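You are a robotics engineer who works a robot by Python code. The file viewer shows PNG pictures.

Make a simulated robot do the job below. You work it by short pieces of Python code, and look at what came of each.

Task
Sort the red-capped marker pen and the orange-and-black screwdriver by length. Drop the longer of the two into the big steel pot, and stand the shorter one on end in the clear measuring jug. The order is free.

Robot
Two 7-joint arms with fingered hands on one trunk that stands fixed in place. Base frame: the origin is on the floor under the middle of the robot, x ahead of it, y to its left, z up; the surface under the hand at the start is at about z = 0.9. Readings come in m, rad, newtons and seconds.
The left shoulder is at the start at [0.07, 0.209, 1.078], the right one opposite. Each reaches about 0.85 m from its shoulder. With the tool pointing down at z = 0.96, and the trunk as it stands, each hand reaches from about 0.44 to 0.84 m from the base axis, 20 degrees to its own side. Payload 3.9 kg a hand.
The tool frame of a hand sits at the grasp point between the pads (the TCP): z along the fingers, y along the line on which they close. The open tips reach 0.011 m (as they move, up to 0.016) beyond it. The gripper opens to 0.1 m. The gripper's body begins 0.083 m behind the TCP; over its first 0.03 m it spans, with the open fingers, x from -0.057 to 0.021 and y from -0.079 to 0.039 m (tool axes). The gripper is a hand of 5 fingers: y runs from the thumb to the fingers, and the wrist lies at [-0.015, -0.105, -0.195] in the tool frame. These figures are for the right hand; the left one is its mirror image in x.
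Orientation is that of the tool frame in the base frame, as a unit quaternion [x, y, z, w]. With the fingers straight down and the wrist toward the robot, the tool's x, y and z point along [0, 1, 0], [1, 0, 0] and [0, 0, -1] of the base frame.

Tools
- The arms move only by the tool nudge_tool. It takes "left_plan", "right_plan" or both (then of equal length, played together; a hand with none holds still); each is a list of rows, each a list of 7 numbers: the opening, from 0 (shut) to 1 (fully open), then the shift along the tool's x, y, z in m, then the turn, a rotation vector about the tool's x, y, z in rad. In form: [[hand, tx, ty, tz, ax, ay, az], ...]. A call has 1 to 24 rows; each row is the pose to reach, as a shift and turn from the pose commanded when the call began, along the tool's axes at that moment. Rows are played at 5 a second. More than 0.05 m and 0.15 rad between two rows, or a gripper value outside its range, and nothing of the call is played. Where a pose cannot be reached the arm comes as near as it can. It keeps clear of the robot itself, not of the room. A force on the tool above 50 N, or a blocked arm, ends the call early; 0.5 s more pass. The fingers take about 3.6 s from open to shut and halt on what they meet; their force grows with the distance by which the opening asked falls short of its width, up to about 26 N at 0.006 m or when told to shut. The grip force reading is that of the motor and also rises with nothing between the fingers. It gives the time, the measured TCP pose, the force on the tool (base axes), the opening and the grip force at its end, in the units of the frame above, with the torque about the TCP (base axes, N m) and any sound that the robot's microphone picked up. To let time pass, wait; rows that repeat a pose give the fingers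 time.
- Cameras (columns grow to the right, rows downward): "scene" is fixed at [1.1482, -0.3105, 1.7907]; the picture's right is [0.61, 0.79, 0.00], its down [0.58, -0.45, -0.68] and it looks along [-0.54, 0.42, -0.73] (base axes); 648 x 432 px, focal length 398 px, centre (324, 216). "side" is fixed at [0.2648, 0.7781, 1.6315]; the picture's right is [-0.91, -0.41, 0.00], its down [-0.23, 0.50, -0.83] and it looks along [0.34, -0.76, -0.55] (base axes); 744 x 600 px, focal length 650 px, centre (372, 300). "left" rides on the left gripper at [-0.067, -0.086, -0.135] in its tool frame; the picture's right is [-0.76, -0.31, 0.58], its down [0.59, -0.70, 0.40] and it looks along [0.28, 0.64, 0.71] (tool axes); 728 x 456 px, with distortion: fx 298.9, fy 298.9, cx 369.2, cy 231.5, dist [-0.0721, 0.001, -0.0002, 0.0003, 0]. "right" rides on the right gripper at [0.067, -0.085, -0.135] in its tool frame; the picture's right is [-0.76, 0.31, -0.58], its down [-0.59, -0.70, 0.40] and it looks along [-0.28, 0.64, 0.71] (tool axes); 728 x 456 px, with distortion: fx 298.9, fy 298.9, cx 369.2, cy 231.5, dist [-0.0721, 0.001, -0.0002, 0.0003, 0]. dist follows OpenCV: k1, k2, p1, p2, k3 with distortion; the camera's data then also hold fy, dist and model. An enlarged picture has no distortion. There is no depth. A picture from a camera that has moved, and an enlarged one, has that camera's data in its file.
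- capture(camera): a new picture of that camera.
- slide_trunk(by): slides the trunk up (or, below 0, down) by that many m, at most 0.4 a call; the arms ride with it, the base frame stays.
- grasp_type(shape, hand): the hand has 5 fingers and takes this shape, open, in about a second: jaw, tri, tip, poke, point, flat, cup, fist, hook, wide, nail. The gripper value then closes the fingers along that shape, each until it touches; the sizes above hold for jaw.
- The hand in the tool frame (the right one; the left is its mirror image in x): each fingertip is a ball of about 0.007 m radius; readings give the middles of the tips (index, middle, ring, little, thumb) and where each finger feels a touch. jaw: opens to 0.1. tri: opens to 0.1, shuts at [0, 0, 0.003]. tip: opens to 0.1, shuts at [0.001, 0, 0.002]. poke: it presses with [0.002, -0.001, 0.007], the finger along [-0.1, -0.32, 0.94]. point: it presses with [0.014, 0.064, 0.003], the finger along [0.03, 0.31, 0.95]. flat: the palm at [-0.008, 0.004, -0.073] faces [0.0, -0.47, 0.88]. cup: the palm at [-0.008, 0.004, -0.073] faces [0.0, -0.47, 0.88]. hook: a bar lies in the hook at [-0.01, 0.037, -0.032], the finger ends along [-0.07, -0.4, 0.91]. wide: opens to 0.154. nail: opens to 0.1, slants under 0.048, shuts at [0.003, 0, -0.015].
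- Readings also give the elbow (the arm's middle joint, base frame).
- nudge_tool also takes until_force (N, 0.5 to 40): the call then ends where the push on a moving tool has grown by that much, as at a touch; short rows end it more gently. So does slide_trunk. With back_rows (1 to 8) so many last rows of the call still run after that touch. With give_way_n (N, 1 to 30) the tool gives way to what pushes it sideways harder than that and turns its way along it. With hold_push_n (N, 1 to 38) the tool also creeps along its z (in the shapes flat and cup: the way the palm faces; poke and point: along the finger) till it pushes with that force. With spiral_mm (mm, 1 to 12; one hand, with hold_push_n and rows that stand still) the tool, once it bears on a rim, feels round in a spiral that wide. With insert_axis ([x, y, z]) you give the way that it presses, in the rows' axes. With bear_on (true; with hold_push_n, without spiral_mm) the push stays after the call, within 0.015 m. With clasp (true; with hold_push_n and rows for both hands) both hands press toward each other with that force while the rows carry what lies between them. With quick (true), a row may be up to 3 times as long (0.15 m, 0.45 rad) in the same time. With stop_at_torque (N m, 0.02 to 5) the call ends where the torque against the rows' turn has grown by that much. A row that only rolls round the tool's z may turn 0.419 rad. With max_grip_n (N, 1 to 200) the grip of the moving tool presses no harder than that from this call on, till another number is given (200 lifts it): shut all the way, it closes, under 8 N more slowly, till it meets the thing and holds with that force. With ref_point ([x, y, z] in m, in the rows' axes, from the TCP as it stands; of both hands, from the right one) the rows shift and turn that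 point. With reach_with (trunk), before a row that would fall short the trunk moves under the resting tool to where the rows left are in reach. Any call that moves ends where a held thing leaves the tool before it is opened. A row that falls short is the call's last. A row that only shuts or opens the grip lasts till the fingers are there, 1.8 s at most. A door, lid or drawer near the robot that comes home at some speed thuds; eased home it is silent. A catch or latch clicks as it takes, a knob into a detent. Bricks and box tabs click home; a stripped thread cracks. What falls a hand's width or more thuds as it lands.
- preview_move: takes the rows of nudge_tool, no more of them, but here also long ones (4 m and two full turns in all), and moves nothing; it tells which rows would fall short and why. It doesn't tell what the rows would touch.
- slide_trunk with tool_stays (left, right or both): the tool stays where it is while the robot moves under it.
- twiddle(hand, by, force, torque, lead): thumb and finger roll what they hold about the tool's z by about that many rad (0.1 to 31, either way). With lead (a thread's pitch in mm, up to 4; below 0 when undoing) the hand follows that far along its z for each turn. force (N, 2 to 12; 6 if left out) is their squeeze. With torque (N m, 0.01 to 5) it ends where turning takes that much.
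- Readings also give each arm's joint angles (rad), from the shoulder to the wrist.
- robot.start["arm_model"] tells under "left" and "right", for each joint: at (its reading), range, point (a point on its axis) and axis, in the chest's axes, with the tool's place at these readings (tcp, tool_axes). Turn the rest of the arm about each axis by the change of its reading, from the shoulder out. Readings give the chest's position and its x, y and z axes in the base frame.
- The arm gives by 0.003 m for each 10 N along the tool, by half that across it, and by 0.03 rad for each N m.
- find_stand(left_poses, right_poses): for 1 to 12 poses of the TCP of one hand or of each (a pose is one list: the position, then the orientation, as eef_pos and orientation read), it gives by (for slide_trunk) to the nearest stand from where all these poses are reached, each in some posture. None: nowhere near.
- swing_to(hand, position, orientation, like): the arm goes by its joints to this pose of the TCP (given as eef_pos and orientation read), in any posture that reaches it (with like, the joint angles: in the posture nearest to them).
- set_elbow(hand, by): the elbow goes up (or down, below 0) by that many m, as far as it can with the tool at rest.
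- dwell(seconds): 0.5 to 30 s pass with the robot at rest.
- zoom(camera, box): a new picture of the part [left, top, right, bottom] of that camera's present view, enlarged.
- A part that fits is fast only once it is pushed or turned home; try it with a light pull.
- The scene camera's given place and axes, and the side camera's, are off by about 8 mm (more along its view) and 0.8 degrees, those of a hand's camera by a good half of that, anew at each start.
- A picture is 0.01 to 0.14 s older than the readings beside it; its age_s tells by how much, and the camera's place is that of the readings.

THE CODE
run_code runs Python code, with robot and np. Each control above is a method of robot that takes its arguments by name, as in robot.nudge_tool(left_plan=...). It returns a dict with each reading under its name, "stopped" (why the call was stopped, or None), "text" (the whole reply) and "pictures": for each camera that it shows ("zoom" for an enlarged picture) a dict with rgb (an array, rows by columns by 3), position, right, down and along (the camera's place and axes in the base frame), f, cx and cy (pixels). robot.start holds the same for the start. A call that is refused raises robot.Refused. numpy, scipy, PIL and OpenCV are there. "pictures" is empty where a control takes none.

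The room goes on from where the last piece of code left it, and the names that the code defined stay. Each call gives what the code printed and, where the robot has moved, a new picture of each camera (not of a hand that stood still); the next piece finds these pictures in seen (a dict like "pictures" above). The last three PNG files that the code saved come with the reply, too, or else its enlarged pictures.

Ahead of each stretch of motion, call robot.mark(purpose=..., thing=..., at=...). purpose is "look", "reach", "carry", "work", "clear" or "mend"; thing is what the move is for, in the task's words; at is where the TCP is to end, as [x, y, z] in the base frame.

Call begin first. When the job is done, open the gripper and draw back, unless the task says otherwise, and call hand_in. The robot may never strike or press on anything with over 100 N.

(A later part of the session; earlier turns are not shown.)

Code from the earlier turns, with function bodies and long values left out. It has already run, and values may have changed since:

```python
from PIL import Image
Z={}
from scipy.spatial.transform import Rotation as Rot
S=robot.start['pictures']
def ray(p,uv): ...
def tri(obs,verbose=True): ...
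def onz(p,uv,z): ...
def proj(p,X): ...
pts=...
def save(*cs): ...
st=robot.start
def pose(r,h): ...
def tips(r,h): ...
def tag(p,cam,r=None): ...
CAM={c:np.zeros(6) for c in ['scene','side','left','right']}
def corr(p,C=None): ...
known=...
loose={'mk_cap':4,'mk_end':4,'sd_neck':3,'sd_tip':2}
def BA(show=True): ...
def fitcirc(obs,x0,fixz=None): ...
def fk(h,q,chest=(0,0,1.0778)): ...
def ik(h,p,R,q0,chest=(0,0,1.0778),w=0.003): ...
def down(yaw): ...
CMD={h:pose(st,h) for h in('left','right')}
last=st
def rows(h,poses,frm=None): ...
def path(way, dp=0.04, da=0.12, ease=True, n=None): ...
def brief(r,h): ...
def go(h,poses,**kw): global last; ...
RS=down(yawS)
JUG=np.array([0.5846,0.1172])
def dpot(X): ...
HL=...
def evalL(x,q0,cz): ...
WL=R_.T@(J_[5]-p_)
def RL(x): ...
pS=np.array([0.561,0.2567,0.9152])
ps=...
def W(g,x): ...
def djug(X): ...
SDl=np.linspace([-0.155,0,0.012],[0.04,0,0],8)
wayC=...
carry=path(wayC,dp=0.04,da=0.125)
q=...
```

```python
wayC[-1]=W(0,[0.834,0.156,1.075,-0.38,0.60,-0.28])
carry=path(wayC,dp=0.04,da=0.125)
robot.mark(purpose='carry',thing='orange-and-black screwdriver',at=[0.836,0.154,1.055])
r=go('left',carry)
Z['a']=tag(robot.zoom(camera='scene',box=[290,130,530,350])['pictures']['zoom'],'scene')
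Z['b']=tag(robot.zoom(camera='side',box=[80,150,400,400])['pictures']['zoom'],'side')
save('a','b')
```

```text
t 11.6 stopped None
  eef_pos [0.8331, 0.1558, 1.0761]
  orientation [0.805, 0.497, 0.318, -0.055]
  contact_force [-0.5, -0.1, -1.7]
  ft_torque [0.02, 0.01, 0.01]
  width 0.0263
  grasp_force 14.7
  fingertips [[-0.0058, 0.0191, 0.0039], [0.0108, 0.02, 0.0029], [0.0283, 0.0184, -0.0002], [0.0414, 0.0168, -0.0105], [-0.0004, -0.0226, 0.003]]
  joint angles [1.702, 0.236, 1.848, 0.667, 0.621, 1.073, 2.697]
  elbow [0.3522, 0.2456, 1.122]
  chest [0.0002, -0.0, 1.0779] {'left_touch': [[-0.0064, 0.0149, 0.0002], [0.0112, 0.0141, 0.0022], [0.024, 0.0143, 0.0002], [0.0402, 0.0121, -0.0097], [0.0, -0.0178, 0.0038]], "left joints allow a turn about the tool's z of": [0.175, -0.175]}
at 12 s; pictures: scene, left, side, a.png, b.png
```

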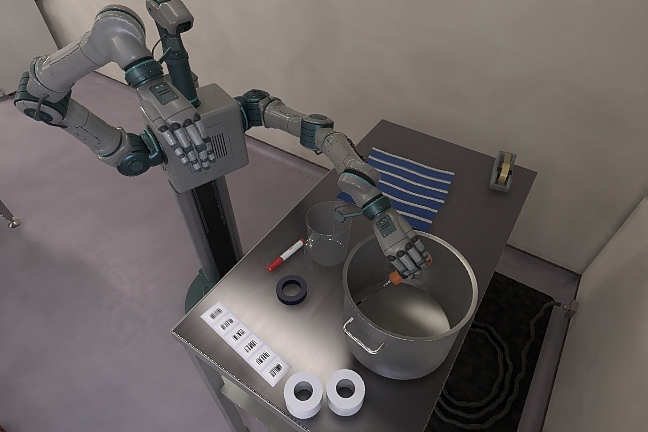

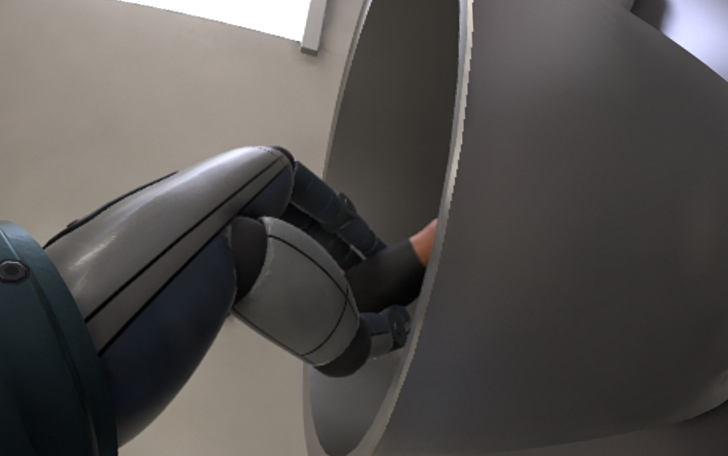

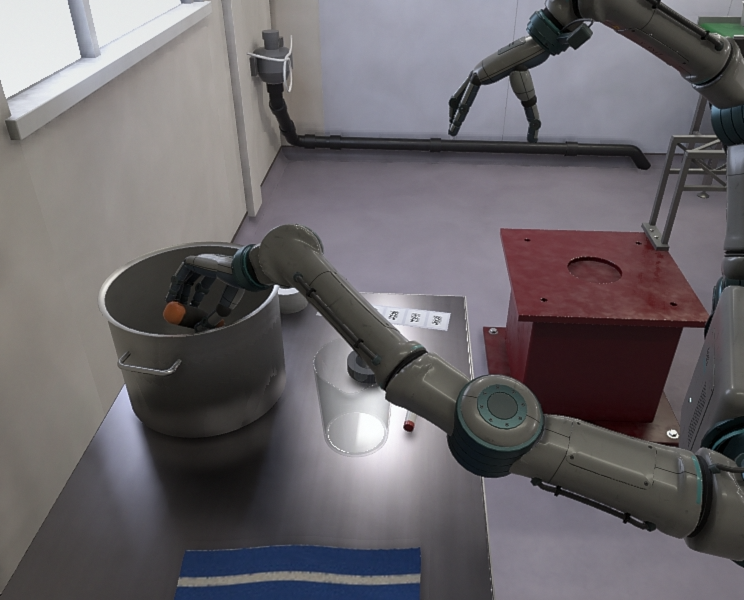

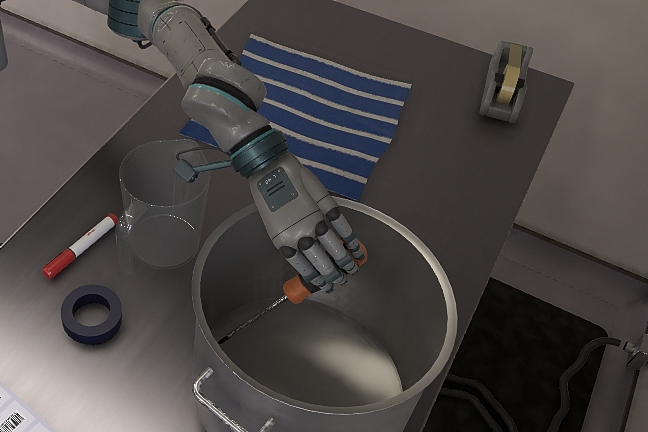

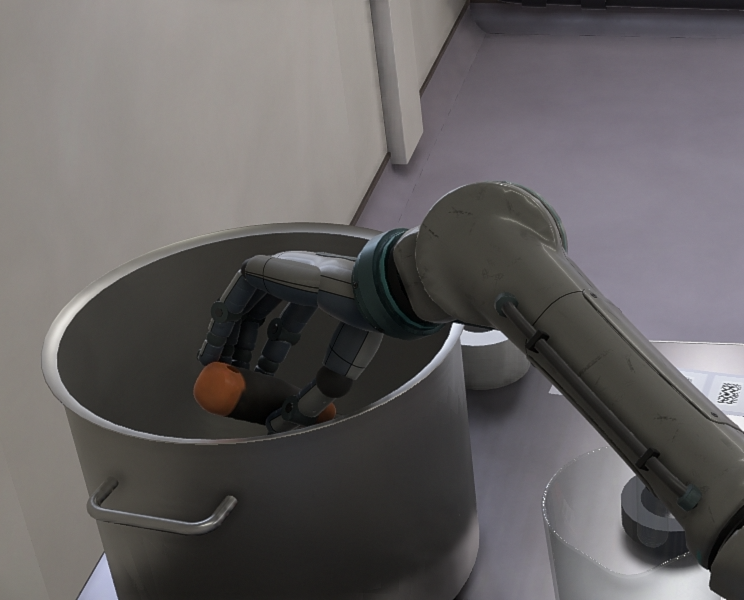

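```python
xr=[0.837,0.154,1.058,-0.38,0.61,-0.27]
r=go('left',[W(0,[0.836,0.155,1.064,-0.38,0.605,-0.275]),W(0,xr)])
robot.mark(purpose='clear',thing='orange-and-black screwdriver',at=[0.46,0.28,1.36])
r=go('left',[W(0.55,xr)])
print(r['text'][-400:])
if r['left_width']>0.045 and not any(r.get('left_touch') or []):
    back=path([W(0.55,xr),W(0.55,[0.825,0.16,1.16,-0.36,0.55,-0.30]),W(0.55,[0.69,0.21,1.27,-0.25,0.3,-0.2]),W(0.55,[0.46,0.28,1.36,-0.1,0,0])],dp=0.045,da=0.125)
    r=go('left',back)
Z['a']=tag(robot.zoom(camera='scene',box=[290,215,530,385])['pictures']['zoom'],'scene');save('a')
```

```text
t 12.3 stopped None
  eef_pos [0.8358, 0.1552, 1.0583]
  orientation [0.805, 0.496, 0.319, -0.06]
  contact_force [0.4, -0.6, -1.1]
  ft_torque [0.05, 0.0, 0.0]
  width 0.0263
  grasp_force 15.3
  fingertips [[-0.0058, 0.0191, 0.0039], [0.0108, 0.02, 0.0029], [0.0283, 0.0184, -0.0002], [0.0414, 0.0168, -0.0105], [-0.0004, -0.0226, 0.003]]
  joint angles [1.677, 0.232, 1.838, 0.667, 0.609, 1.051, 2.716]
  elbow [0.3585, 0.2489, 1.1153]
  chest [0.0004, -0.0002, 1.0779] {'left_touch': [[-0.0062, 0.0141, 0.0018], [0.0109, 0.0154, 0.0031], [0.0236, 0.0149, -0.0004], [0.0398, 0.0117, -0.0097], [-0.0004, -0.0178, 0.0041]], "left joints allow a turn about the tool's z of": [0.175, -0.175]}
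t 13.7 stopped None
  eef_pos [0.8357, 0.1551, 1.0586]
  orientation [0.806, 0.495, 0.318, -0.059]
  contact_force [0.6, -0.2, 0.5]
  ft_torque [0.03, 0.02, -0.01]
  width 0.0547
  grasp_force 0.2
  fingertips [[-0.0067, 0.034, 0.0029], [0.0106, 0.0343, 0.0029], [0.0279, 0.0354, -0.0005], [0.0419, 0.0366, -0.0135], [0.0001, -0.0351, 0.0029]]
  joint angles [1.677, 0.23, 1.84, 0.665, 0.611, 1.049, 2.716]
  elbow [0.3585, 0.2489, 1.1153]
  chest [0.0001, -0.0001, 1.0779] {'left_mean force': [0.13, 0.17, -0.42], 'right_mean force': [-0.09, 0.14, -0.1], "left joints allow a turn about the tool's z of": [0.175, -0.175]}
0.028, 0.0567, -0.0003], [-0.0425, 0.0532, -0.0208], [0.0, -0.058, 0.0037]]
right_joint angles: [2.96, 0.508, 0.86, 1.312, -0.243, -1.738, 0.906]
right_elbow: [0.1363, -0.3288, 1.3355]
left joints allow a turn about the tool's z of: [0.175, -0.175]
trunk travel left (down, up): [-0.719, 0.121]
chest position: [0.0001, -0.0001, 1.0779]
chest axes: [[1.0, 0.0, 0.0], [0.0, 1.0, 0.0], [0.0, 0.0, 1.0]]
t 17.0 stopped None
  eef_pos [0.4589, 0.2825, 1.3605]
  orientation [0.742, 0.67, 0.0, 0.0]
  contact_force [1.1, 0.0, 0.6]
  ft_torque [-0.02, 0.07, -0.06]
  width 0.0547
  grasp_force 0.1
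  fingertips [[-0.0067, 0.034, 0.0029], [0.0106, 0.0343, 0.0029], [0.0279, 0.0354, -0.0005], [0.0419, 0.0366, -0.0135], [-0.0002, -0.0347, 0.003]]
  joint angles [2.562, 0.764, 1.642, 1.089, 0.717, 2.522, 2.433]
  elbow [0.1905, 0.3882, 1.2692]
  chest [-0.0, -0.0001, 1.0775] {"left joints allow a turn about the tool's z of": [0.873, -1.222]}
at 17 s; pictures: scene, left, side, a.png
```

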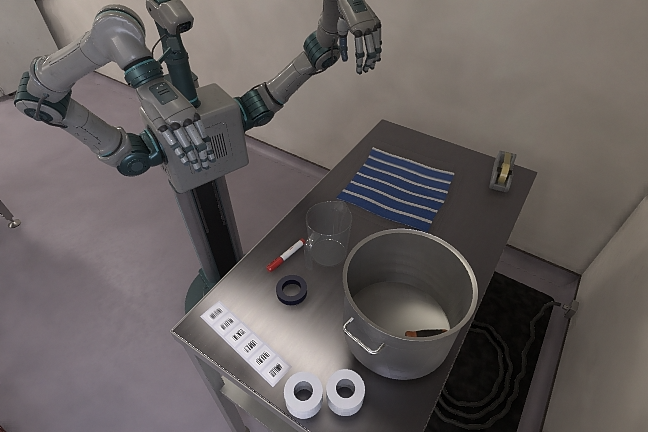

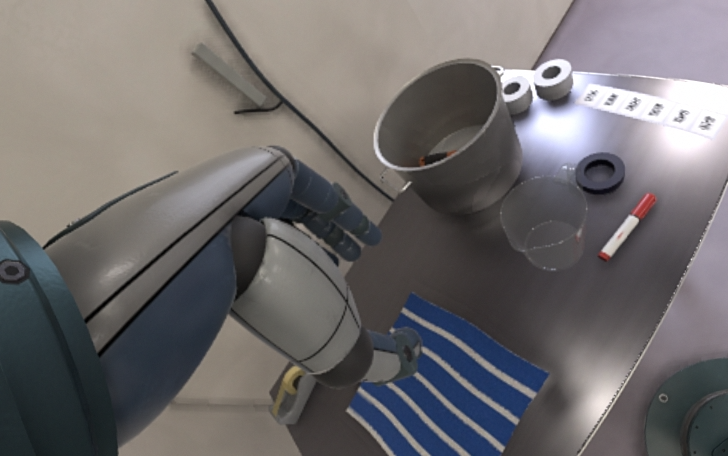

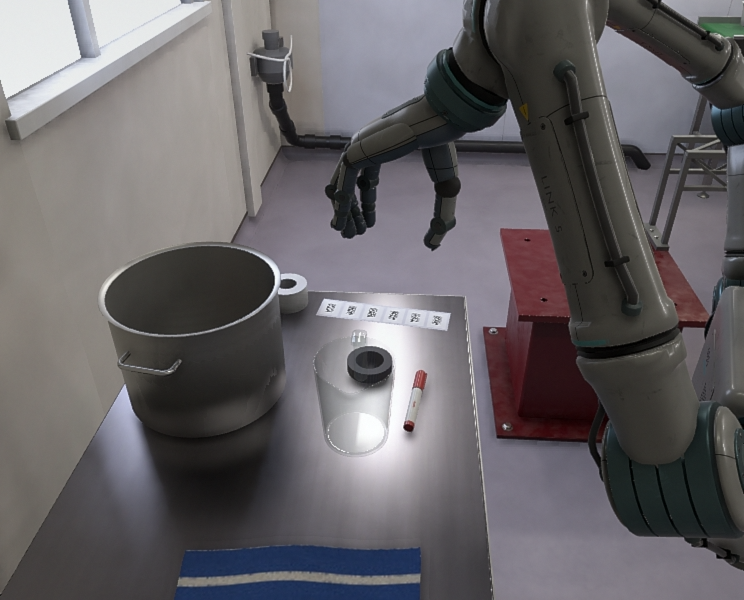

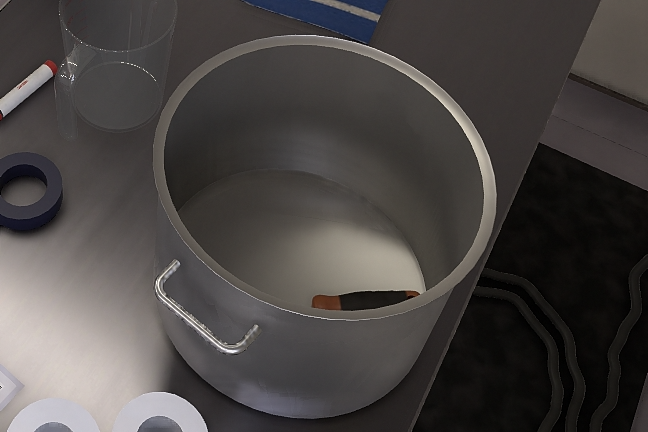

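```python
pts['mk_logo']+= [(Z['l5'],(388,254))]
pts['sd_tip']+=[(Z['l4'],(591,48))];pts['sd_black']+=[(Z['l4'],(550,73))];pts['cloth']+=[(Z['l4'],(561,95))];pts['sd_hole']+=[(Z['l4'],(142,295))]
pts['mk_end']=[(Z['side6'],(287,510)),(Z['l5'],(475,323))]
pts['mk_cap']=[(Z['scene5'],(181,343)),(Z['r4'],(610,351)),(Z['l1'],(526,121))]
loose['mk_end']=2;loose['mk_cap']=3
P,ZT=BA()
mk_d=P['mk_end']-P['mk_cap'];print(mk_d,np.linalg.norm(mk_d))
for k,uvs in [('side6',[(341,100),(413,100),(315,203),(392,228),(255,468),(332,490)]),('scene5',[(166,322),(213,357),(277,233),(309,273),(450,89),(484,127)]),('r4',[(614,316),(583,369),(476,236),(434,290),(168,55),(118,104)])]:
    X=np.array([onz(corr(Z[k]),uv,0.9095) for uv in uvs]);print(k,(X[::2]+X[1::2])/2,np.linalg.norm(X[::2]-X[1::2],axis=1))
mk_d[2]=0;mk_d/=np.linalg.norm(mk_d)
yawM=np.arctan2(mk_d[1],mk_d[0])-np.pi/2;print(yawM)
def RT(yaw,t): return down(yaw)@Rot.from_rotvec([0,t,0]).as_matrix()
qR=np.array(last['right_joint angles'])
for a in (0.5,):
  for yp in (0.6,1.0,1.4,1.8):
    pM=P['mk_cap']+0.02*mk_d;pM[2]=0.912
    w=[(1,*CMD['right']),(1,pM+[0,0,.1],RT(yawM,a)),(1,pM,RT(yawM,a))]
    w2=[w[-1],(1,pM+[-0.01,0,.1],RT(yawM,a)),(1,np.r_[JUG,1.19],RT(yp,a-np.pi/2)),(1,np.r_[JUG,1.025],RT(yp,a-np.pi/2))]
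    q=qR
    for g,p,R in path(w): q,e=ik('right',p,R,q)
    print('pick',q.round(2),e,fk('right',q)[2][[3,5]].tolist(),R[:,2])
    for i,(g,p,R) in enumerate(path(w2)):
        q,e=ik('right',p,R,q)
        if i%5==4: print('   ',p,q.round(2),round(e,4),fk('right',q)[2][3])
    print(yp,q.round(2),round(e,4),fk('right',q)[2][3],fk('right',q)[2][5],R[:,2])
```

```text
cost 26.64871362439932 182 table 0.9005759565621579 0.00200890864567697
{'scene': array([-0.0039, -0.0046,  0.0149,  0.0074, -0.0158, -0.0121]), 'side': array([ 0.001 , -0.0029,  0.0011, -0.0004,  0.005 ,  0.0062]), 'left': array([-0.0033,  0.0032,  0.0067,  0.0017, -0.0034,  0.001 ]), 'right': array([-0.0035, -0.0021, -0.0039,  0.0011, -0.0054, -0.005 ])}
sd_hole [0.5947 0.2539 0.9315] [0.001  0.0009 0.002 ] [0.4, 0.5, 1.2, 0.4, 0.7]
sd_tip [0.4053 0.2629 0.9057] [0.0011 0.0011 0.0024] [1.5, 1.3, 1.1, 1.6]
sd_black [0.4206 0.2627 0.9069] [0.0009 0.0009 0.0021] [0.6, 0.6, 0.5, 0.4, 1.8]
sd_neck [0.5067 0.2594 0.9113] [0.0013 0.0013 0.0026] [1.1, 6.1, 0.4, 1.6]
mk_logo [0.5199 0.0366 0.9174] [0.0009 0.001  0.0018] [0.6, 0.6, 0.6, 0.1, 0.5]
mk_cap [ 0.5393 -0.0512  0.9103] [0.0012 0.0013 0.0024] [2.2, 0.7, 4.9]
mk_end [0.5122 0.0799 0.907 ] [0.0011 0.0028 0.0031] [0.5, 0.8]
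tape [ 0.6297 -0.036   0.9196] [0.0012 0.0012 0.0019] [1.5, 0.3, 1.9, 1.9]
cloth [0.4223 0.2704 0.9021] [0.0009 0.0009 0.0021] [1.1, 0.5, 3.0, 0.5, 1.3]
lab_a [ 0.5534 -0.2561  0.9006] [0.0014 0.0017 0.002 ] [0.4, 0.8, 0.0]
lab_b [ 0.5411 -0.198   0.9005] [0.0013 0.0015 0.002 ] [0.3, 0.6, 0.6]
lab_c [ 0.807  -0.2015  0.9004] [0.0018 0.0017 0.0021] [0.8, 0.9, 0.3, 1.9]
lab_d [ 0.7943 -0.1441  0.9005] [0.0016 0.0015 0.002 ] [0.5, 0.4, 0.1, 0.2]
roll1 [ 0.8664 -0.1621  0.9447] [0.0019 0.0016 0.0021] [2.2, 0.9, 0.7, 0.3]
roll2 [ 0.9149 -0.089   0.9447] [0.002  0.0015 0.0023] [0.2, 0.6, 0.6]
bar1 [ 0.7797 -0.1774  0.9006] [0.0017 0.0015 0.002 ] [0.6, 0.4, 0.6, 0.3]
bar5 [ 0.6118 -0.2134  0.9007] [0.0014 0.0015 0.002 ] [0.3, 0.8, 0.7, 0.6]
[[2.3, -4.0], [0.0, 0.5], [-0.3, 1.8], [-0.4, 2.5], [0.3, -1.7], [-1.6, -2.2], [2.7, -0.1], [-0.9, -0.1], [-1.4, -1.6], [-0.8, -0.2]]
[-0.0271  0.1311 -0.0033] 0.13392739466037304
side6 [[ 0.54   -0.0488  0.9095]
 [ 0.531  -0.0092  0.9095]
 [ 0.5134  0.0734  0.9095]] [0.0165 0.0187 0.0171]
scene5 [[ 0.5395 -0.0477  0.9095]
 [ 0.5304 -0.0038  0.9095]
 [ 0.5143  0.0743  0.9095]] [0.0208 0.0195 0.0201]
r4 [[ 0.5393 -0.0474  0.9095]
 [ 0.5294 -0.0051  0.9095]
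 [ 0.5115  0.0819  0.9095]] [0.017  0.0182 0.0171]
0.20350633443457
pick [ 2.51  0.51  0.46  2.01 -1.04 -0.13  0.95] 1.0492286303220354e-05 [[0.24395709856365866, -0.33818711299660587, 1.2697684818125288], [0.4538615057866542, -0.15736568030451567, 1.0758070450064763]] [-0.0969  0.4695 -0.8776]
    [ 0.5307 -0.0179  1.0657] [ 2.71  0.56  0.71  1.89 -0.71 -0.69  0.96] 0.0 [ 0.1958 -0.3465  1.2993]
    [0.5519 0.0353 1.1321] [ 2.77  0.14  0.83  1.56 -0.68 -1.04  0.92] 0.0 [ 0.1945 -0.2272  1.3386]
    [0.5732 0.0885 1.1728] [ 2.74 -0.24  0.85  1.24 -0.77 -1.3   0.77] 0.0 [ 0.1946 -0.1193  1.3235]
    [0.5846 0.1172 1.1017] [ 2.61 -0.4   0.86  1.27 -1.07 -1.35  0.9 ] 0.0 [ 0.2162 -0.0754  1.2893]
0.6 [ 2.45 -0.4   0.88  1.35 -1.25 -1.41  1.11] 0.0 [ 0.2473 -0.0751  1.2639] [0.4054 0.193  1.1317] [ 0.4955 -0.7243 -0.4794]
pick [ 2.51  0.51  0.46  2.01 -1.04 -0.13  0.95] 1.0492286303220354e-05 [[0.24395709856365866, -0.33818711299660587, 1.2697684818125288], [0.4538615057866542, -0.15736568030451567, 1.0758070450064763]] [-0.0969  0.4695 -0.8776]
    [ 0.5304 -0.0188  1.065 ] [ 2.7   0.6   0.72  1.91 -0.73 -0.66  0.92] 0.0 [ 0.1962 -0.3545  1.2939]
    [0.5502 0.0309 1.1291] [ 2.75  0.29  0.85  1.69 -0.81 -0.85  0.79] 0.0 [ 0.1949 -0.2699  1.3319]
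    [0.57   0.0806 1.1681] [ 2.77  0.03  0.9   1.53 -0.99 -0.93  0.61] 0.0 [ 0.1908 -0.1949  1.3407]
    [0.5846 0.1172 1.1399] [ 2.78 -0.17  0.85  1.56 -1.32 -0.84  0.62] 0.0 [ 0.1862 -0.1383  1.3336]
1.0 [ 2.71 -0.32  0.75  1.69 -1.64 -0.78  1.08] 0.0 [ 0.2007 -0.0979  1.3113] [0.39   0.1173 1.1317] [ 0.7385 -0.4742 -0.4794]
pick [ 2.51  0.51  0.46  2.01 -1.04 -0.13  0.95] 1.0492286303220354e-05 [[0.24395709856365866, -0.33818711299660587, 1.2697684818125288], [0.4538615057866542, -0.15736568030451567, 1.0758070450064763]] [-0.0969  0.4695 -0.8776]
    [ 0.5303 -0.019   1.0659] [ 2.69  0.63  0.72  1.92 -0.75 -0.63  0.88] 0.0 [ 0.1967 -0.3616  1.2886]
    [0.5487 0.0271 1.1271] [ 2.71  0.44  0.87  1.77 -0.89 -0.71  0.65] 0.0 [ 0.2009 -0.3095  1.3157]
    [0.567  0.0732 1.164 ] [ 2.7   0.29  0.96  1.69 -1.12 -0.68  0.38] 0.0 [ 0.2063 -0.2665  1.3267]
    [0.5846 0.1172 1.1813] [ 2.67  0.18  0.98  1.65 -1.44 -0.57  0.12] 0.0 [ 0.2145 -0.235   1.3274]
    [0.5846 0.1172 1.025 ] [ 2.36  0.2   0.98  1.87 -2.21 -0.74  0.8 ] 0.0 [ 0.2838 -0.2421  1.2703]
1.4 [ 2.36  0.2   0.98  1.87 -2.21 -0.74  0.8 ] 0.0 [ 0.2838 -0.2421  1.2703] [0.4053 0.0414 1.1317] [ 0.8648 -0.1492 -0.4794]
pick [ 2.51  0.51  0.46  2.01 -1.04 -0.13  0.95] 1.0492286303220354e-05 [[0.24395709856365866, -0.33818711299660587, 1.2697684818125288], [0.4538615057866542, -0.15736568030451567, 1.0758070450064763]] [-0.0969  0.4695 -0.8776]
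    [ 0.5297 -0.0204  1.0643] [ 2.68  0.66  0.73  1.93 -0.76 -0.61  0.86] 0.0 [ 0.1974 -0.3697  1.2821]
    [0.5461 0.0207 1.1226] [ 2.63  0.58  0.92  1.83 -0.9  -0.62  0.51] 0.0 [ 0.2099 -0.3468  1.2905]
    [0.5625 0.0618 1.1572] [ 2.53  0.52  1.08  1.75 -1.06 -0.58  0.08] 0.0 [ 0.2327 -0.3301  1.2844]
    [0.5789 0.1028 1.1828] [ 2.36  0.48  1.27  1.66 -1.13 -0.57 -0.5 ] 0.0 [ 0.2659 -0.3169  1.2616]
    [0.5846 0.1172 1.0638] [ 2.14  0.5   1.22  1.82 -1.78 -0.38 -0.31] 0.0001 [ 0.2995 -0.3228  1.2127]
1.8 [ 2.    0.52  1.26  1.85 -2.01 -0.42 -0.18] 0.0 [ 0.3131 -0.3282  1.1803] [ 0.449  -0.0224  1.1317] [ 0.8546  0.1994 -0.4794]
at 17 s; pictures: none, as the robot has not moved
```

```python
pM=np.array([0.5352,-0.0316,0.912])
robot.mark(purpose='reach',thing='red-capped marker pen',at=pM.tolist())
r=robot.grasp_type(shape='tip',hand='right');last=r;brief(r,'right')
Z['a']=tag(robot.zoom(camera='scene',box=[140,90,260,180])['pictures']['zoom'],'scene')
Z['b']=tag(robot.capture(camera='right')['pictures']['right'],'right')
Z['c']=tag(robot.zoom(camera='side',box=[420,10,600,160])['pictures']['zoom'],'side')
save('a','b','c')
```

```text
t 17.9 stopped None
  eef_pos [0.4797, -0.138, 1.3135]
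  orientation [0.632, 0.775, -0.001, 0.0]
  contact_force [-0.5, 0.1, -0.2]
  ft_torque [-0.02, 0.0, -0.03]
  width 0.0996
  grasp_force 0.1
  fingertips [[0.0012, 0.0553, 0.0], [-0.0089, -0.0107, -0.0313], [-0.023, -0.0159, -0.0359], [-0.0344, -0.0137, -0.042], [0.0, -0.058, 0.0037]]
  joint angles [2.96, 0.506, 0.86, 1.311, -0.241, -1.74, 0.906]
  elbow [0.1355, -0.3297, 1.3323]
  chest [-0.0, -0.0001, 1.0775] {}
at 18 s; pictures: scene, side, a.png, b.png, c.png
```

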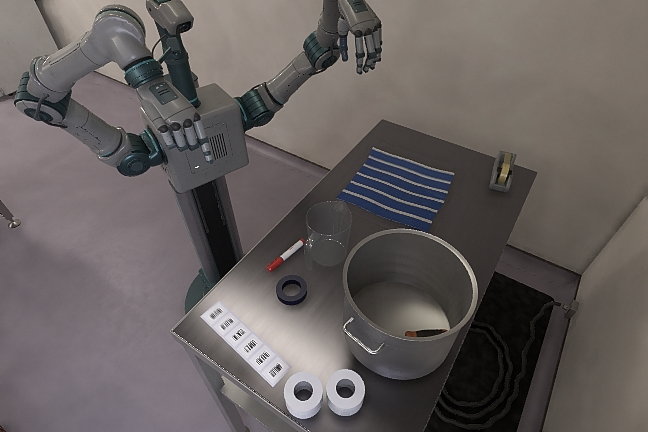

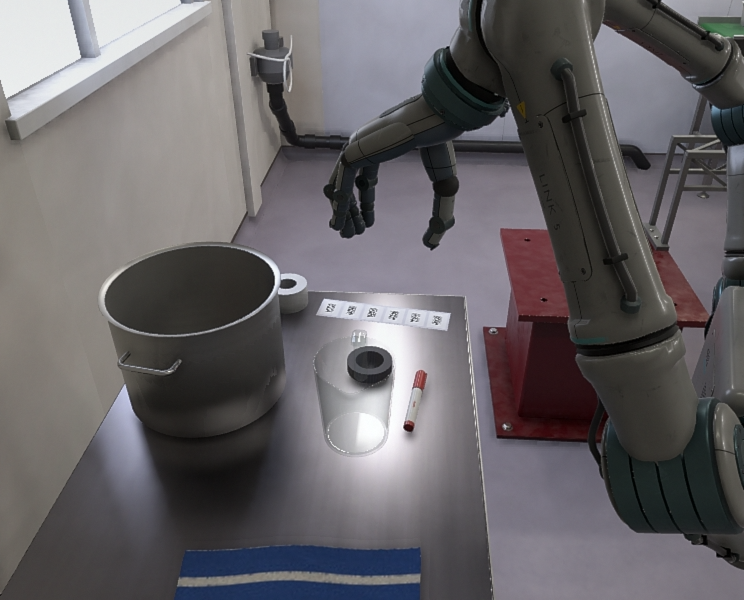

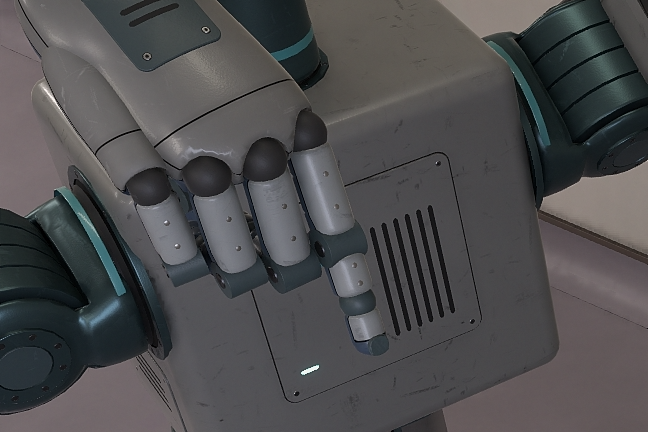

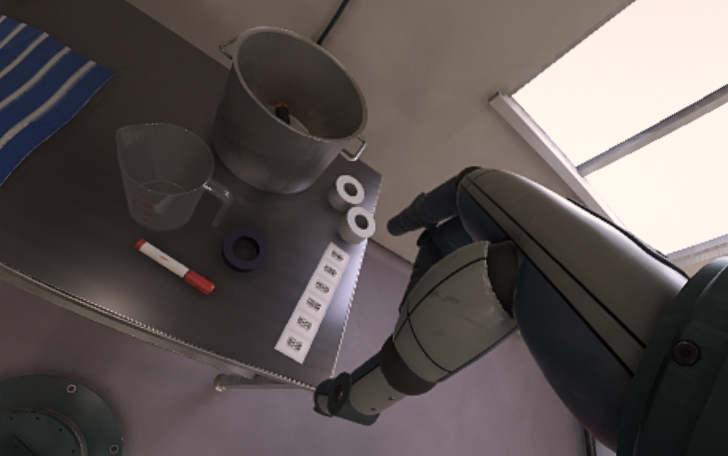

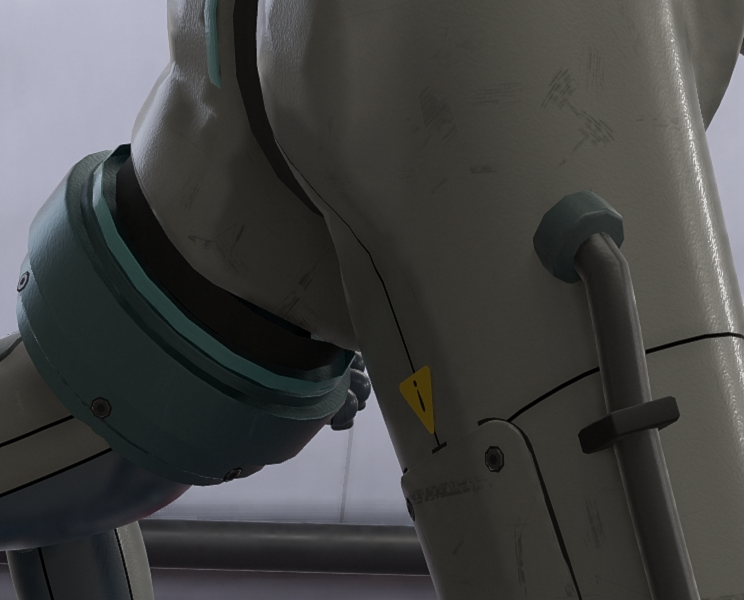

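```python
mk_d=np.array([0.5125-0.5396,0.078+0.048,0]);mk_d/=np.linalg.norm(mk_d)
yawM=np.arctan2(mk_d[1],mk_d[0])-np.pi/2
capEnd=np.array([0.5404,-0.0520,0.9095])
aM=0.58;RM=RT(yawM,aM)
pM=capEnd+0.014*mk_d-RM@np.array([0.0005,0.001,0.0025])
print(pM,yawM)
robot.mark(purpose='reach',thing='red-capped marker pen',at=pM.tolist())
pre=path([(1,*CMD['right']),(0.42,pM+[-0.004,-0.012,0.13],RT(yawM,aM-0.04)),(0.36,pM+[0,0,0.035],RM)],dp=0.036,da=0.1)
r=go('right',pre)
def zoomat(cam,X,hw,name):
    p=tag(robot.capture(camera=cam)['pictures'][cam],cam);u,v=proj(corr(p),X);H,Wd=p['rgb'].shape[:2];hh=hw*H/Wd
    Z[name]=tag(robot.zoom(camera=cam,box=[int(max(0,u-hw)),int(max(0,v-hh)),int(min(Wd,u+hw)),int(min(H,v+hh))])['pictures']['zoom'],cam);save(name);return corr(Z[name])
for cam,hw,n in [('side',65,'s7'),('scene',55,'c7'),('right',130,'r7')]:
    p=zoomat(cam,pM+[0,0,0.04 if cam!='right' else 0.01],hw,n);print(n,proj(p,tips(last,'right')).round(0).tolist(),proj(p,capEnd),proj(p,capEnd+0.048*mk_d))
```

```text
[ 0.5369 -0.0403  0.9113] 0.21185201730196734
t 21.0 stopped None
  eef_pos [0.5365, -0.0399, 0.9474]
  orientation [0.601, 0.747, 0.178, -0.222]
  contact_force [0.4, 0.0, 0.1]
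  ft_torque [0.01, 0.02, 0.01]
  width 0.0359
  grasp_force 0.0
  fingertips [[0.0015, 0.0231, 0.0036], [-0.0082, -0.0115, -0.0328], [-0.0235, -0.0169, -0.0411], [-0.033, -0.0162, -0.0488], [0.0001, -0.0241, 0.0021]]
  joint angles [2.281, 0.874, 0.834, 1.998, -1.21, -0.499, 1.094]
  elbow [0.2353, -0.4161, 1.1927]
  chest [0.0002, -0.0001, 1.0774] {"right joints allow a turn about the tool's z of": [2.269, -5.061]}
s7 [[296.0, 318.0], [429.0, 207.0], [454.0, 178.0], [457.0, 151.0], [457.0, 332.0]] [372.5579 386.7767] [349.1828 490.7645]
c7 [[371.0, 248.0], [264.0, 211.0], [227.0, 230.0], [206.0, 247.0], [294.0, 195.0]] [319.2135 291.4163] [394.4804 227.7137]
r7 [[387.0, 85.0], [494.0, 196.0], [584.0, 258.0], [657.0, 275.0], [328.0, 268.0]] [408.3512 254.1042] [231.2788 192.3723]
at 21 s; pictures: scene, right, side, s7.png, c7.png, r7.png
```

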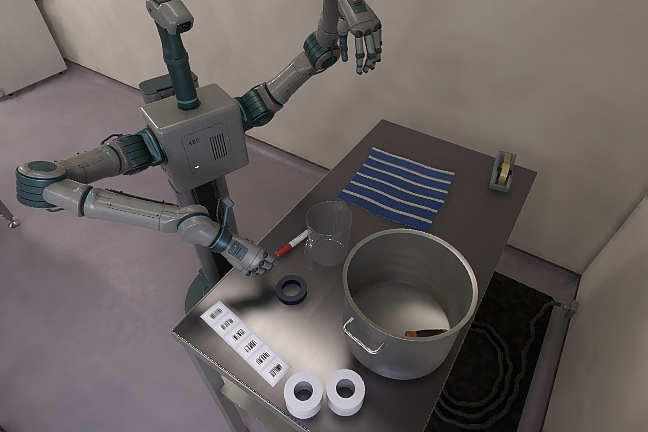

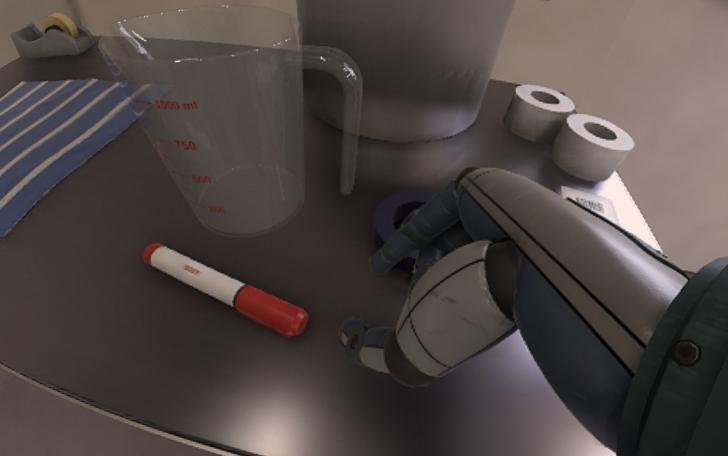

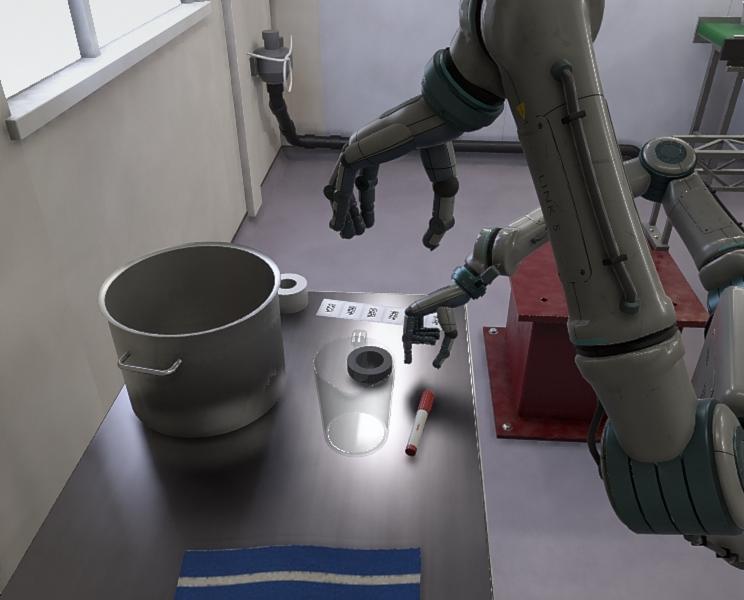

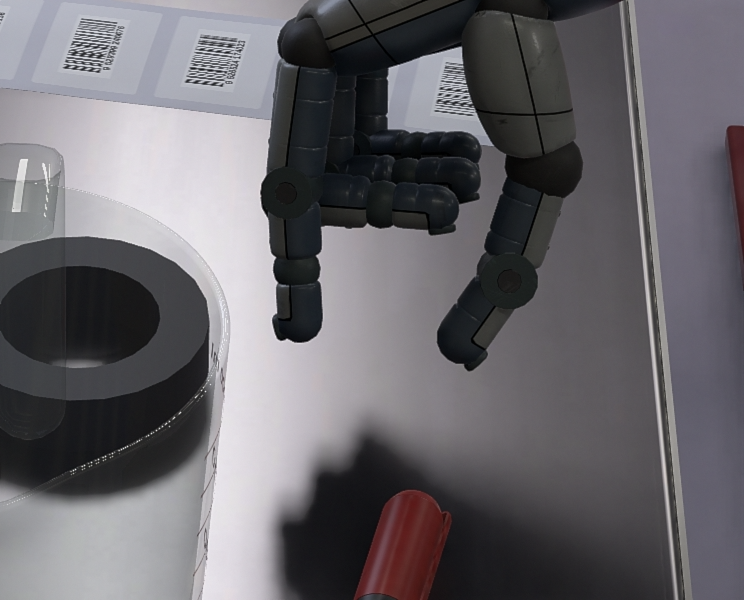

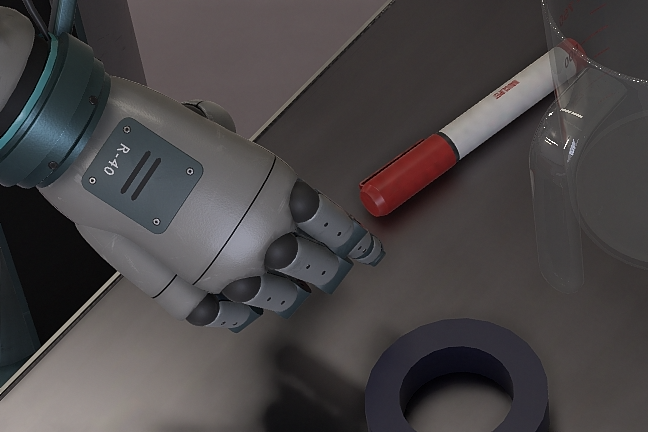

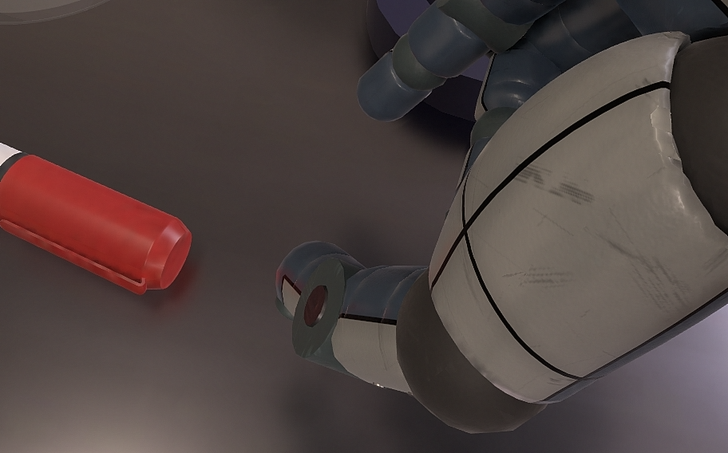

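```python
X0=onz(corr(Z['c7']),(372,200),0.9095);print(X0,onz(corr(Z['r7']),(176,260),0.9095))
for cam,hw,n in [('side',62,'s8'),('scene',54,'c8'),('right',110,'r8')]:
    p=zoomat(cam,X0+0.065*mk_d,hw,n)
```

```text
[ 0.5101 -0.0048  0.9095] [ 0.5085 -0.0047  0.9095]
at 21 s; pictures: s8.png, c8.png, r8.png
```

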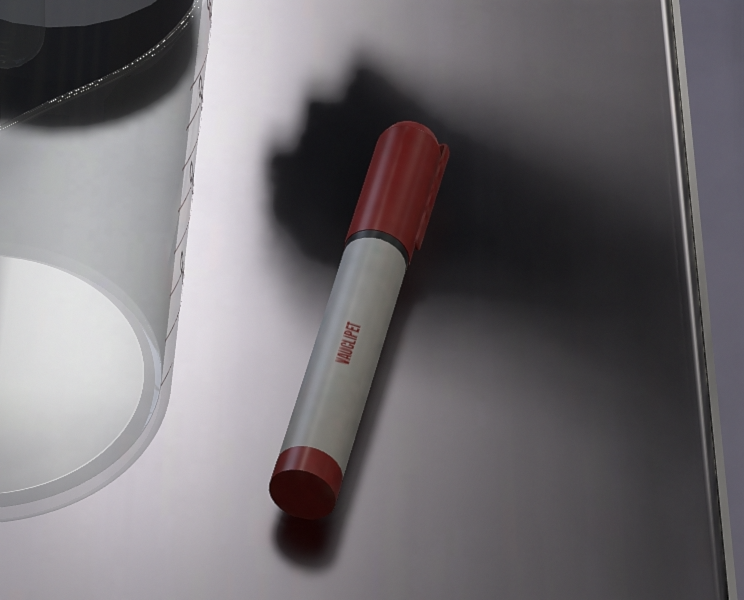

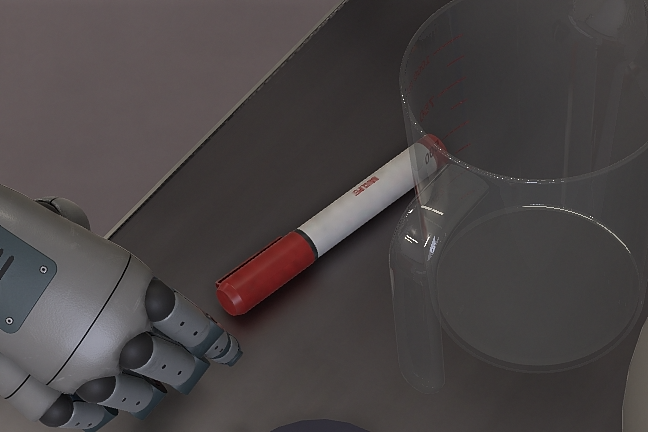

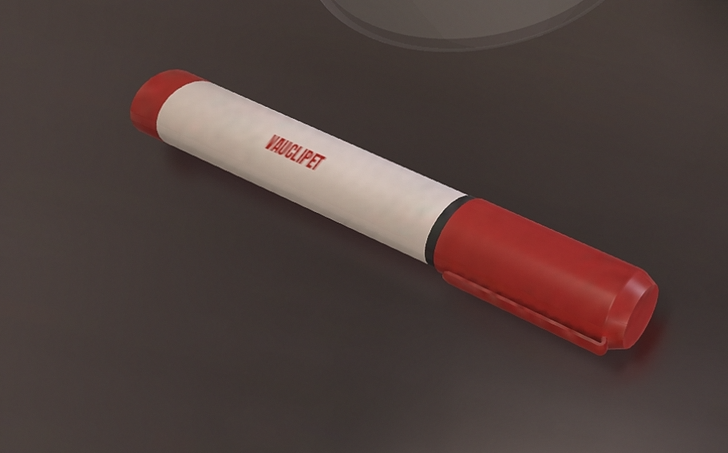

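```python
TR2=tips(last,'right')
known+=[(Z['s7'],(299,319),TR2[0]),(Z['s7'],(461,338),TR2[4]),(Z['r7'],(388,91),TR2[0]),(Z['c7'],(370,252),TR2[0])]
pts['m2_logo']=[(Z['s8'],(348,343)),(Z['c8'],(366,187)),(Z['r8'],(295,153))]
pts['m2_cap']=[(Z['c8'],(228,302)),(Z['r8'],(641,316))]
P,ZT=BA(False);print(ZT,CAM,P['m2_logo'],P['m2_cap'])
print([(proj(corr(p),X)-uv).round(1).tolist() for p,uv,X in known])
for n in ('m2_logo','m2_cap'): print([(proj(corr(p),P[n])-uv).round(1).tolist() for p,uv in pts[n]])
for k,uvs in [('s8',[(380,142),(441,148),(348,234),(412,255),(275,462),(342,481)]),('c8',[(218,285),(245,314),(295,230),(317,262)]),('r8',[(639,269),(611,348),(476,199),(439,271),(180,70),(134,126)])]:
    X=np.array([onz(corr(Z[k]),uv,0.9092) for uv in uvs]);print(k,(X[::2]+X[1::2])/2,np.linalg.norm(X[::2]-X[1::2],axis=1))
print('end',onz(corr(Z['s8']),(303,495),0.9085))
p0,R0=pose(last,'right')
for n,o in {'iMCP':[('s7',(303,42)),('c7',(305,204))],'iPIP':[('s7',(290,185)),('c7',(345,240))],'tIP':[('s7',(509,281)),('r7',(316,305))],'tMCP':[('s7',(544,167)),('r7',(480,350))]}.items():
    X,e=tri([(corr(Z[k]),uv) for k,uv in o]);print(n,R0.T@(X-p0),e)
pr=tag(robot.capture(camera='right')['pictures']['right'],'right');Z['r9']=pr
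print('jug rim',fitcirc([('r9',[(200,61),(260,53),(230,6),(290,15)]),('s7',[(229,320),(140,476),(130,205)]),('c8',[(401,80),(520,182),(620,162)])],[.6,.1,1.05,.06]))
p=zoomat('left',p0+[0,0,0.04],70,'l8')
```

```text
0.9018403342281447 {'scene': array([-0.0054, -0.0047,  0.0177,  0.0086, -0.0145, -0.0143]), 'side': array([ 0.0016, -0.0035,  0.0027, -0.0008,  0.0045,  0.0055]), 'left': array([-0.003 ,  0.002 ,  0.0058, -0.0003, -0.0051,  0.0019]), 'right': array([-0.0018, -0.0027, -0.0019,  0.0016, -0.0105, -0.0049])} [0.4961 0.0823 0.9178] [ 0.5102 -0.0048  0.9094]
[[2.7, -3.5], [-0.8, 0.7], [1.0, 1.5], [-0.6, 2.9], [-0.0, -1.2], [-2.1, -1.8], [2.1, 0.0], [-2.3, 1.3], [-2.4, 0.0], [-1.3, 1.6], [-2.8, -0.4], [-3.8, -4.9], [-3.6, -2.5], [-0.1, -0.4]]
[[0.2, 0.3], [-0.0, -1.1], [0.5, -0.2]]
[[-0.2, 0.2], [-0.1, -0.1]]
s8 [[ 0.5101 -0.0046  0.9092]
 [ 0.5041  0.0359  0.9092]
 [ 0.4922  0.12    0.9092]] [0.0168 0.0185 0.0176]
c8 [[ 0.5097 -0.0026  0.9092]
 [ 0.5036  0.0425  0.9092]] [0.0218 0.0225]
r8 [[ 0.51   -0.0007  0.9092]
 [ 0.5033  0.042   0.9092]
 [ 0.4905  0.1305  0.9092]] [0.0183 0.0185 0.0176]
end [0.4909 0.1272 0.9085]
iMCP [ 0.0124  0.0292 -0.0774] [np.float64(0.6), np.float64(0.6)]
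iPIP [ 0.0043  0.0298 -0.0349] [np.float64(1.0), np.float64(1.0)]
tIP [ 0.0084 -0.0375 -0.0157] [np.float64(0.2), np.float64(0.2)]
tMCP [ 0.     -0.0439 -0.049 ] [np.float64(0.1), np.float64(0.1)]
jug rim (array([0.5821, 0.12  , 1.0439, 0.0612]), array([-1.1,  3.3,  0.1,  1.3, -3. ,  2.2,  2.2, -2. , -0.6, -2.5]))
at 21 s; pictures: l8.png
```

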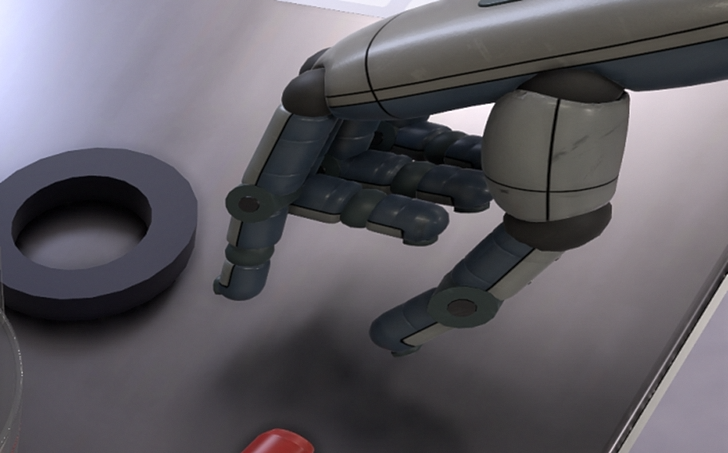

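```python
def intool(p,r,h='right'):
    p0,R0=pose(r,h);q=corr(p);q['position']=R0.T@(q['position']-p0)
    for k in('right','down','along'): q[k]=R0.T@q[k]
    return q
A=intool(Z['scene3'],st);B=intool(Z['c7'],last)
for n,u1,u2 in [('lPIPout',(175,286),(238,332)),('rPIPout',(232,297),(287,318)),('mPIPout',(280,293),(330,294)),('lMCP',(147,187),(203,310)),('rMCP',(207,177),(243,293)),('mMCP',(266,160),(282,252))]:
    X,e=tri([(A,u1),(B,u2)]);print(n,X,e,[round(float(X@[-np.sin(a),0,np.cos(a)]),4) for a in (.58,.65,.7)])
n1=robot.capture(camera='scene')['pictures']['scene']['rgb'].astype(int)
n2=robot.zoom(camera='side',box=[280,320,460,470])['pictures']['zoom']['rgb'].astype(int)
Image.fromarray(np.clip(np.abs(n1-S['scene']['rgb'])*4,0,255).astype('uint8')).save('d1.png')
Image.fromarray(np.clip(np.abs(n2-Z['side1']['rgb'])*4,0,255).astype('uint8')).save('d2.png')
```

```text
lPIPout [-0.0523  0.0153 -0.0368] [np.float64(2.4), np.float64(2.4)] [-0.0021, 0.0024, 0.0056]
rPIPout [-0.0368  0.0262 -0.0281] [np.float64(1.9), np.float64(1.9)] [-0.0034, -0.0002, 0.0022]
mPIPout [-0.0195  0.0329 -0.0228] [np.float64(0.2), np.float64(0.2)] [-0.0084, -0.0064, -0.0049]
lMCP [-0.0479  0.0165 -0.0771] [np.float64(0.6), np.float64(0.6)] [-0.0382, -0.0324, -0.0281]
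rMCP [-0.0315  0.0296 -0.0791] [np.float64(0.2), np.float64(0.2)] [-0.0489, -0.0439, -0.0402]
mMCP [-0.0092  0.0325 -0.0765] [np.float64(0.3), np.float64(0.3)] [-0.0589, -0.0553, -0.0526]
at 21 s; pictures: d1.png, d2.png
```

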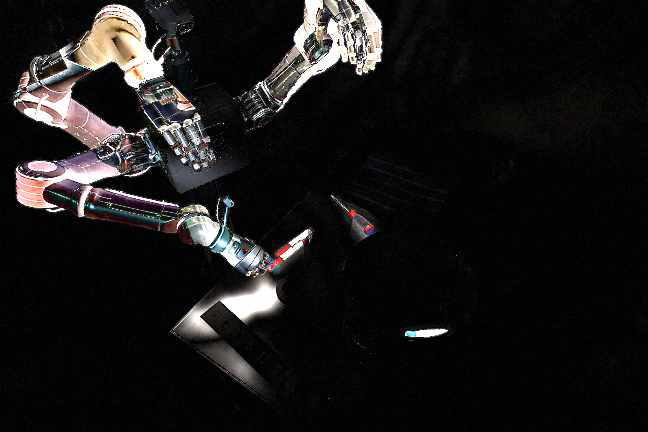

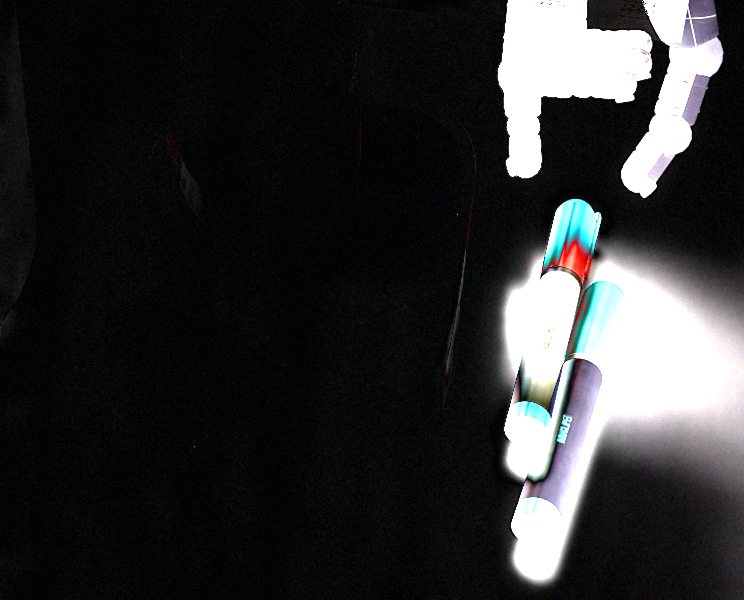

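```python
mk_d=np.array([0.4908-0.5103,0.129+0.004,0]);mk_d/=np.linalg.norm(mk_d)
yawM=np.arctan2(mk_d[1],mk_d[0])-np.pi/2
capEnd=np.array([0.5104,-0.0048,0.9092])
aM=0.63;RM=RT(yawM,aM)
pM=capEnd+0.015*mk_d-RM@np.array([0.0008,0.0005,0.0028])
print(pM,yawM)
robot.mark(purpose='reach',thing='red-capped marker pen',at=pM.tolist())
pre=path([(0.36,*CMD['right']),(0.36,pM+[0.002,-0.008,0.026],RM),(0.36,pM,RM)],dp=0.018,da=0.1)
print([p.round(3).tolist() for g,p,R in pre])
r=go('right',pre)
for cam,hw,n in [('side',62,'s7'),('left',45,'l7'),('right',90,'r7b')]:
    n+='x';p=zoomat(cam,pM+[0,0,0.005],hw,n);print(n,proj(p,tips(last,'right')[[0,4]]).round(0).tolist(),proj(p,capEnd),proj(p,capEnd+0.048*mk_d))
print(tips(last,'right'))
```

```text
[0.5081 0.0077 0.911 ] 0.14557931044965855
[[0.533, -0.035, 0.946], [0.526, -0.025, 0.945], [0.517, -0.013, 0.943], [0.51, -0.001, 0.938], [0.509, 0.005, 0.925], [0.508, 0.007, 0.915], [0.508, 0.008, 0.911]]
t 23.0 stopped None
  eef_pos [0.508, 0.0089, 0.9128]
  orientation [0.622, 0.719, 0.202, -0.234]
  contact_force [-0.1, -1.7, 2.6]
  ft_torque [0.0, 0.07, 0.03]
  width 0.0306
  grasp_force 0.0
  fingertips [[-0.0003, 0.0249, 0.0043], [-0.008, -0.0115, -0.0332], [-0.0235, -0.0169, -0.0411], [-0.033, -0.0162, -0.0488], [0.0015, -0.0248, 0.0031]]
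  joint angles [2.258, 0.749, 0.78, 2.115, -1.887, -0.387, 1.857]
  elbow [0.2562, -0.3895, 1.206]
  chest [-0.0012, 0.0004, 1.0788] {'right_touch': [None, None, None, None, [-0.0054, -0.0253, 0.0114]], "right joints allow a turn about the tool's z of": [2.269, -2.269]}
s7x [[280.0, 317.0], [459.0, 346.0]] [379.4265 294.1947] [343.4412 411.2469]
l7x [[217.0, 199.0], [457.0, 310.0]] [383.5736 201.064 ] [229.5064 350.478 ]
r7bx [[390.0, 114.0], [277.0, 389.0]] [447.2232 272.41  ] [146.0184 180.8018]
[[ 0.5323  0.0148  0.9091]
 [ 0.5004 -0.0185  0.935 ]
 [ 0.4975 -0.0363  0.9322]
 [ 0.5    -0.0482  0.9329]
 [ 0.483   0.0083  0.9112]]
at 23 s; pictures: scene, right, side, s7x.png, l7x.png, r7bx.png
```

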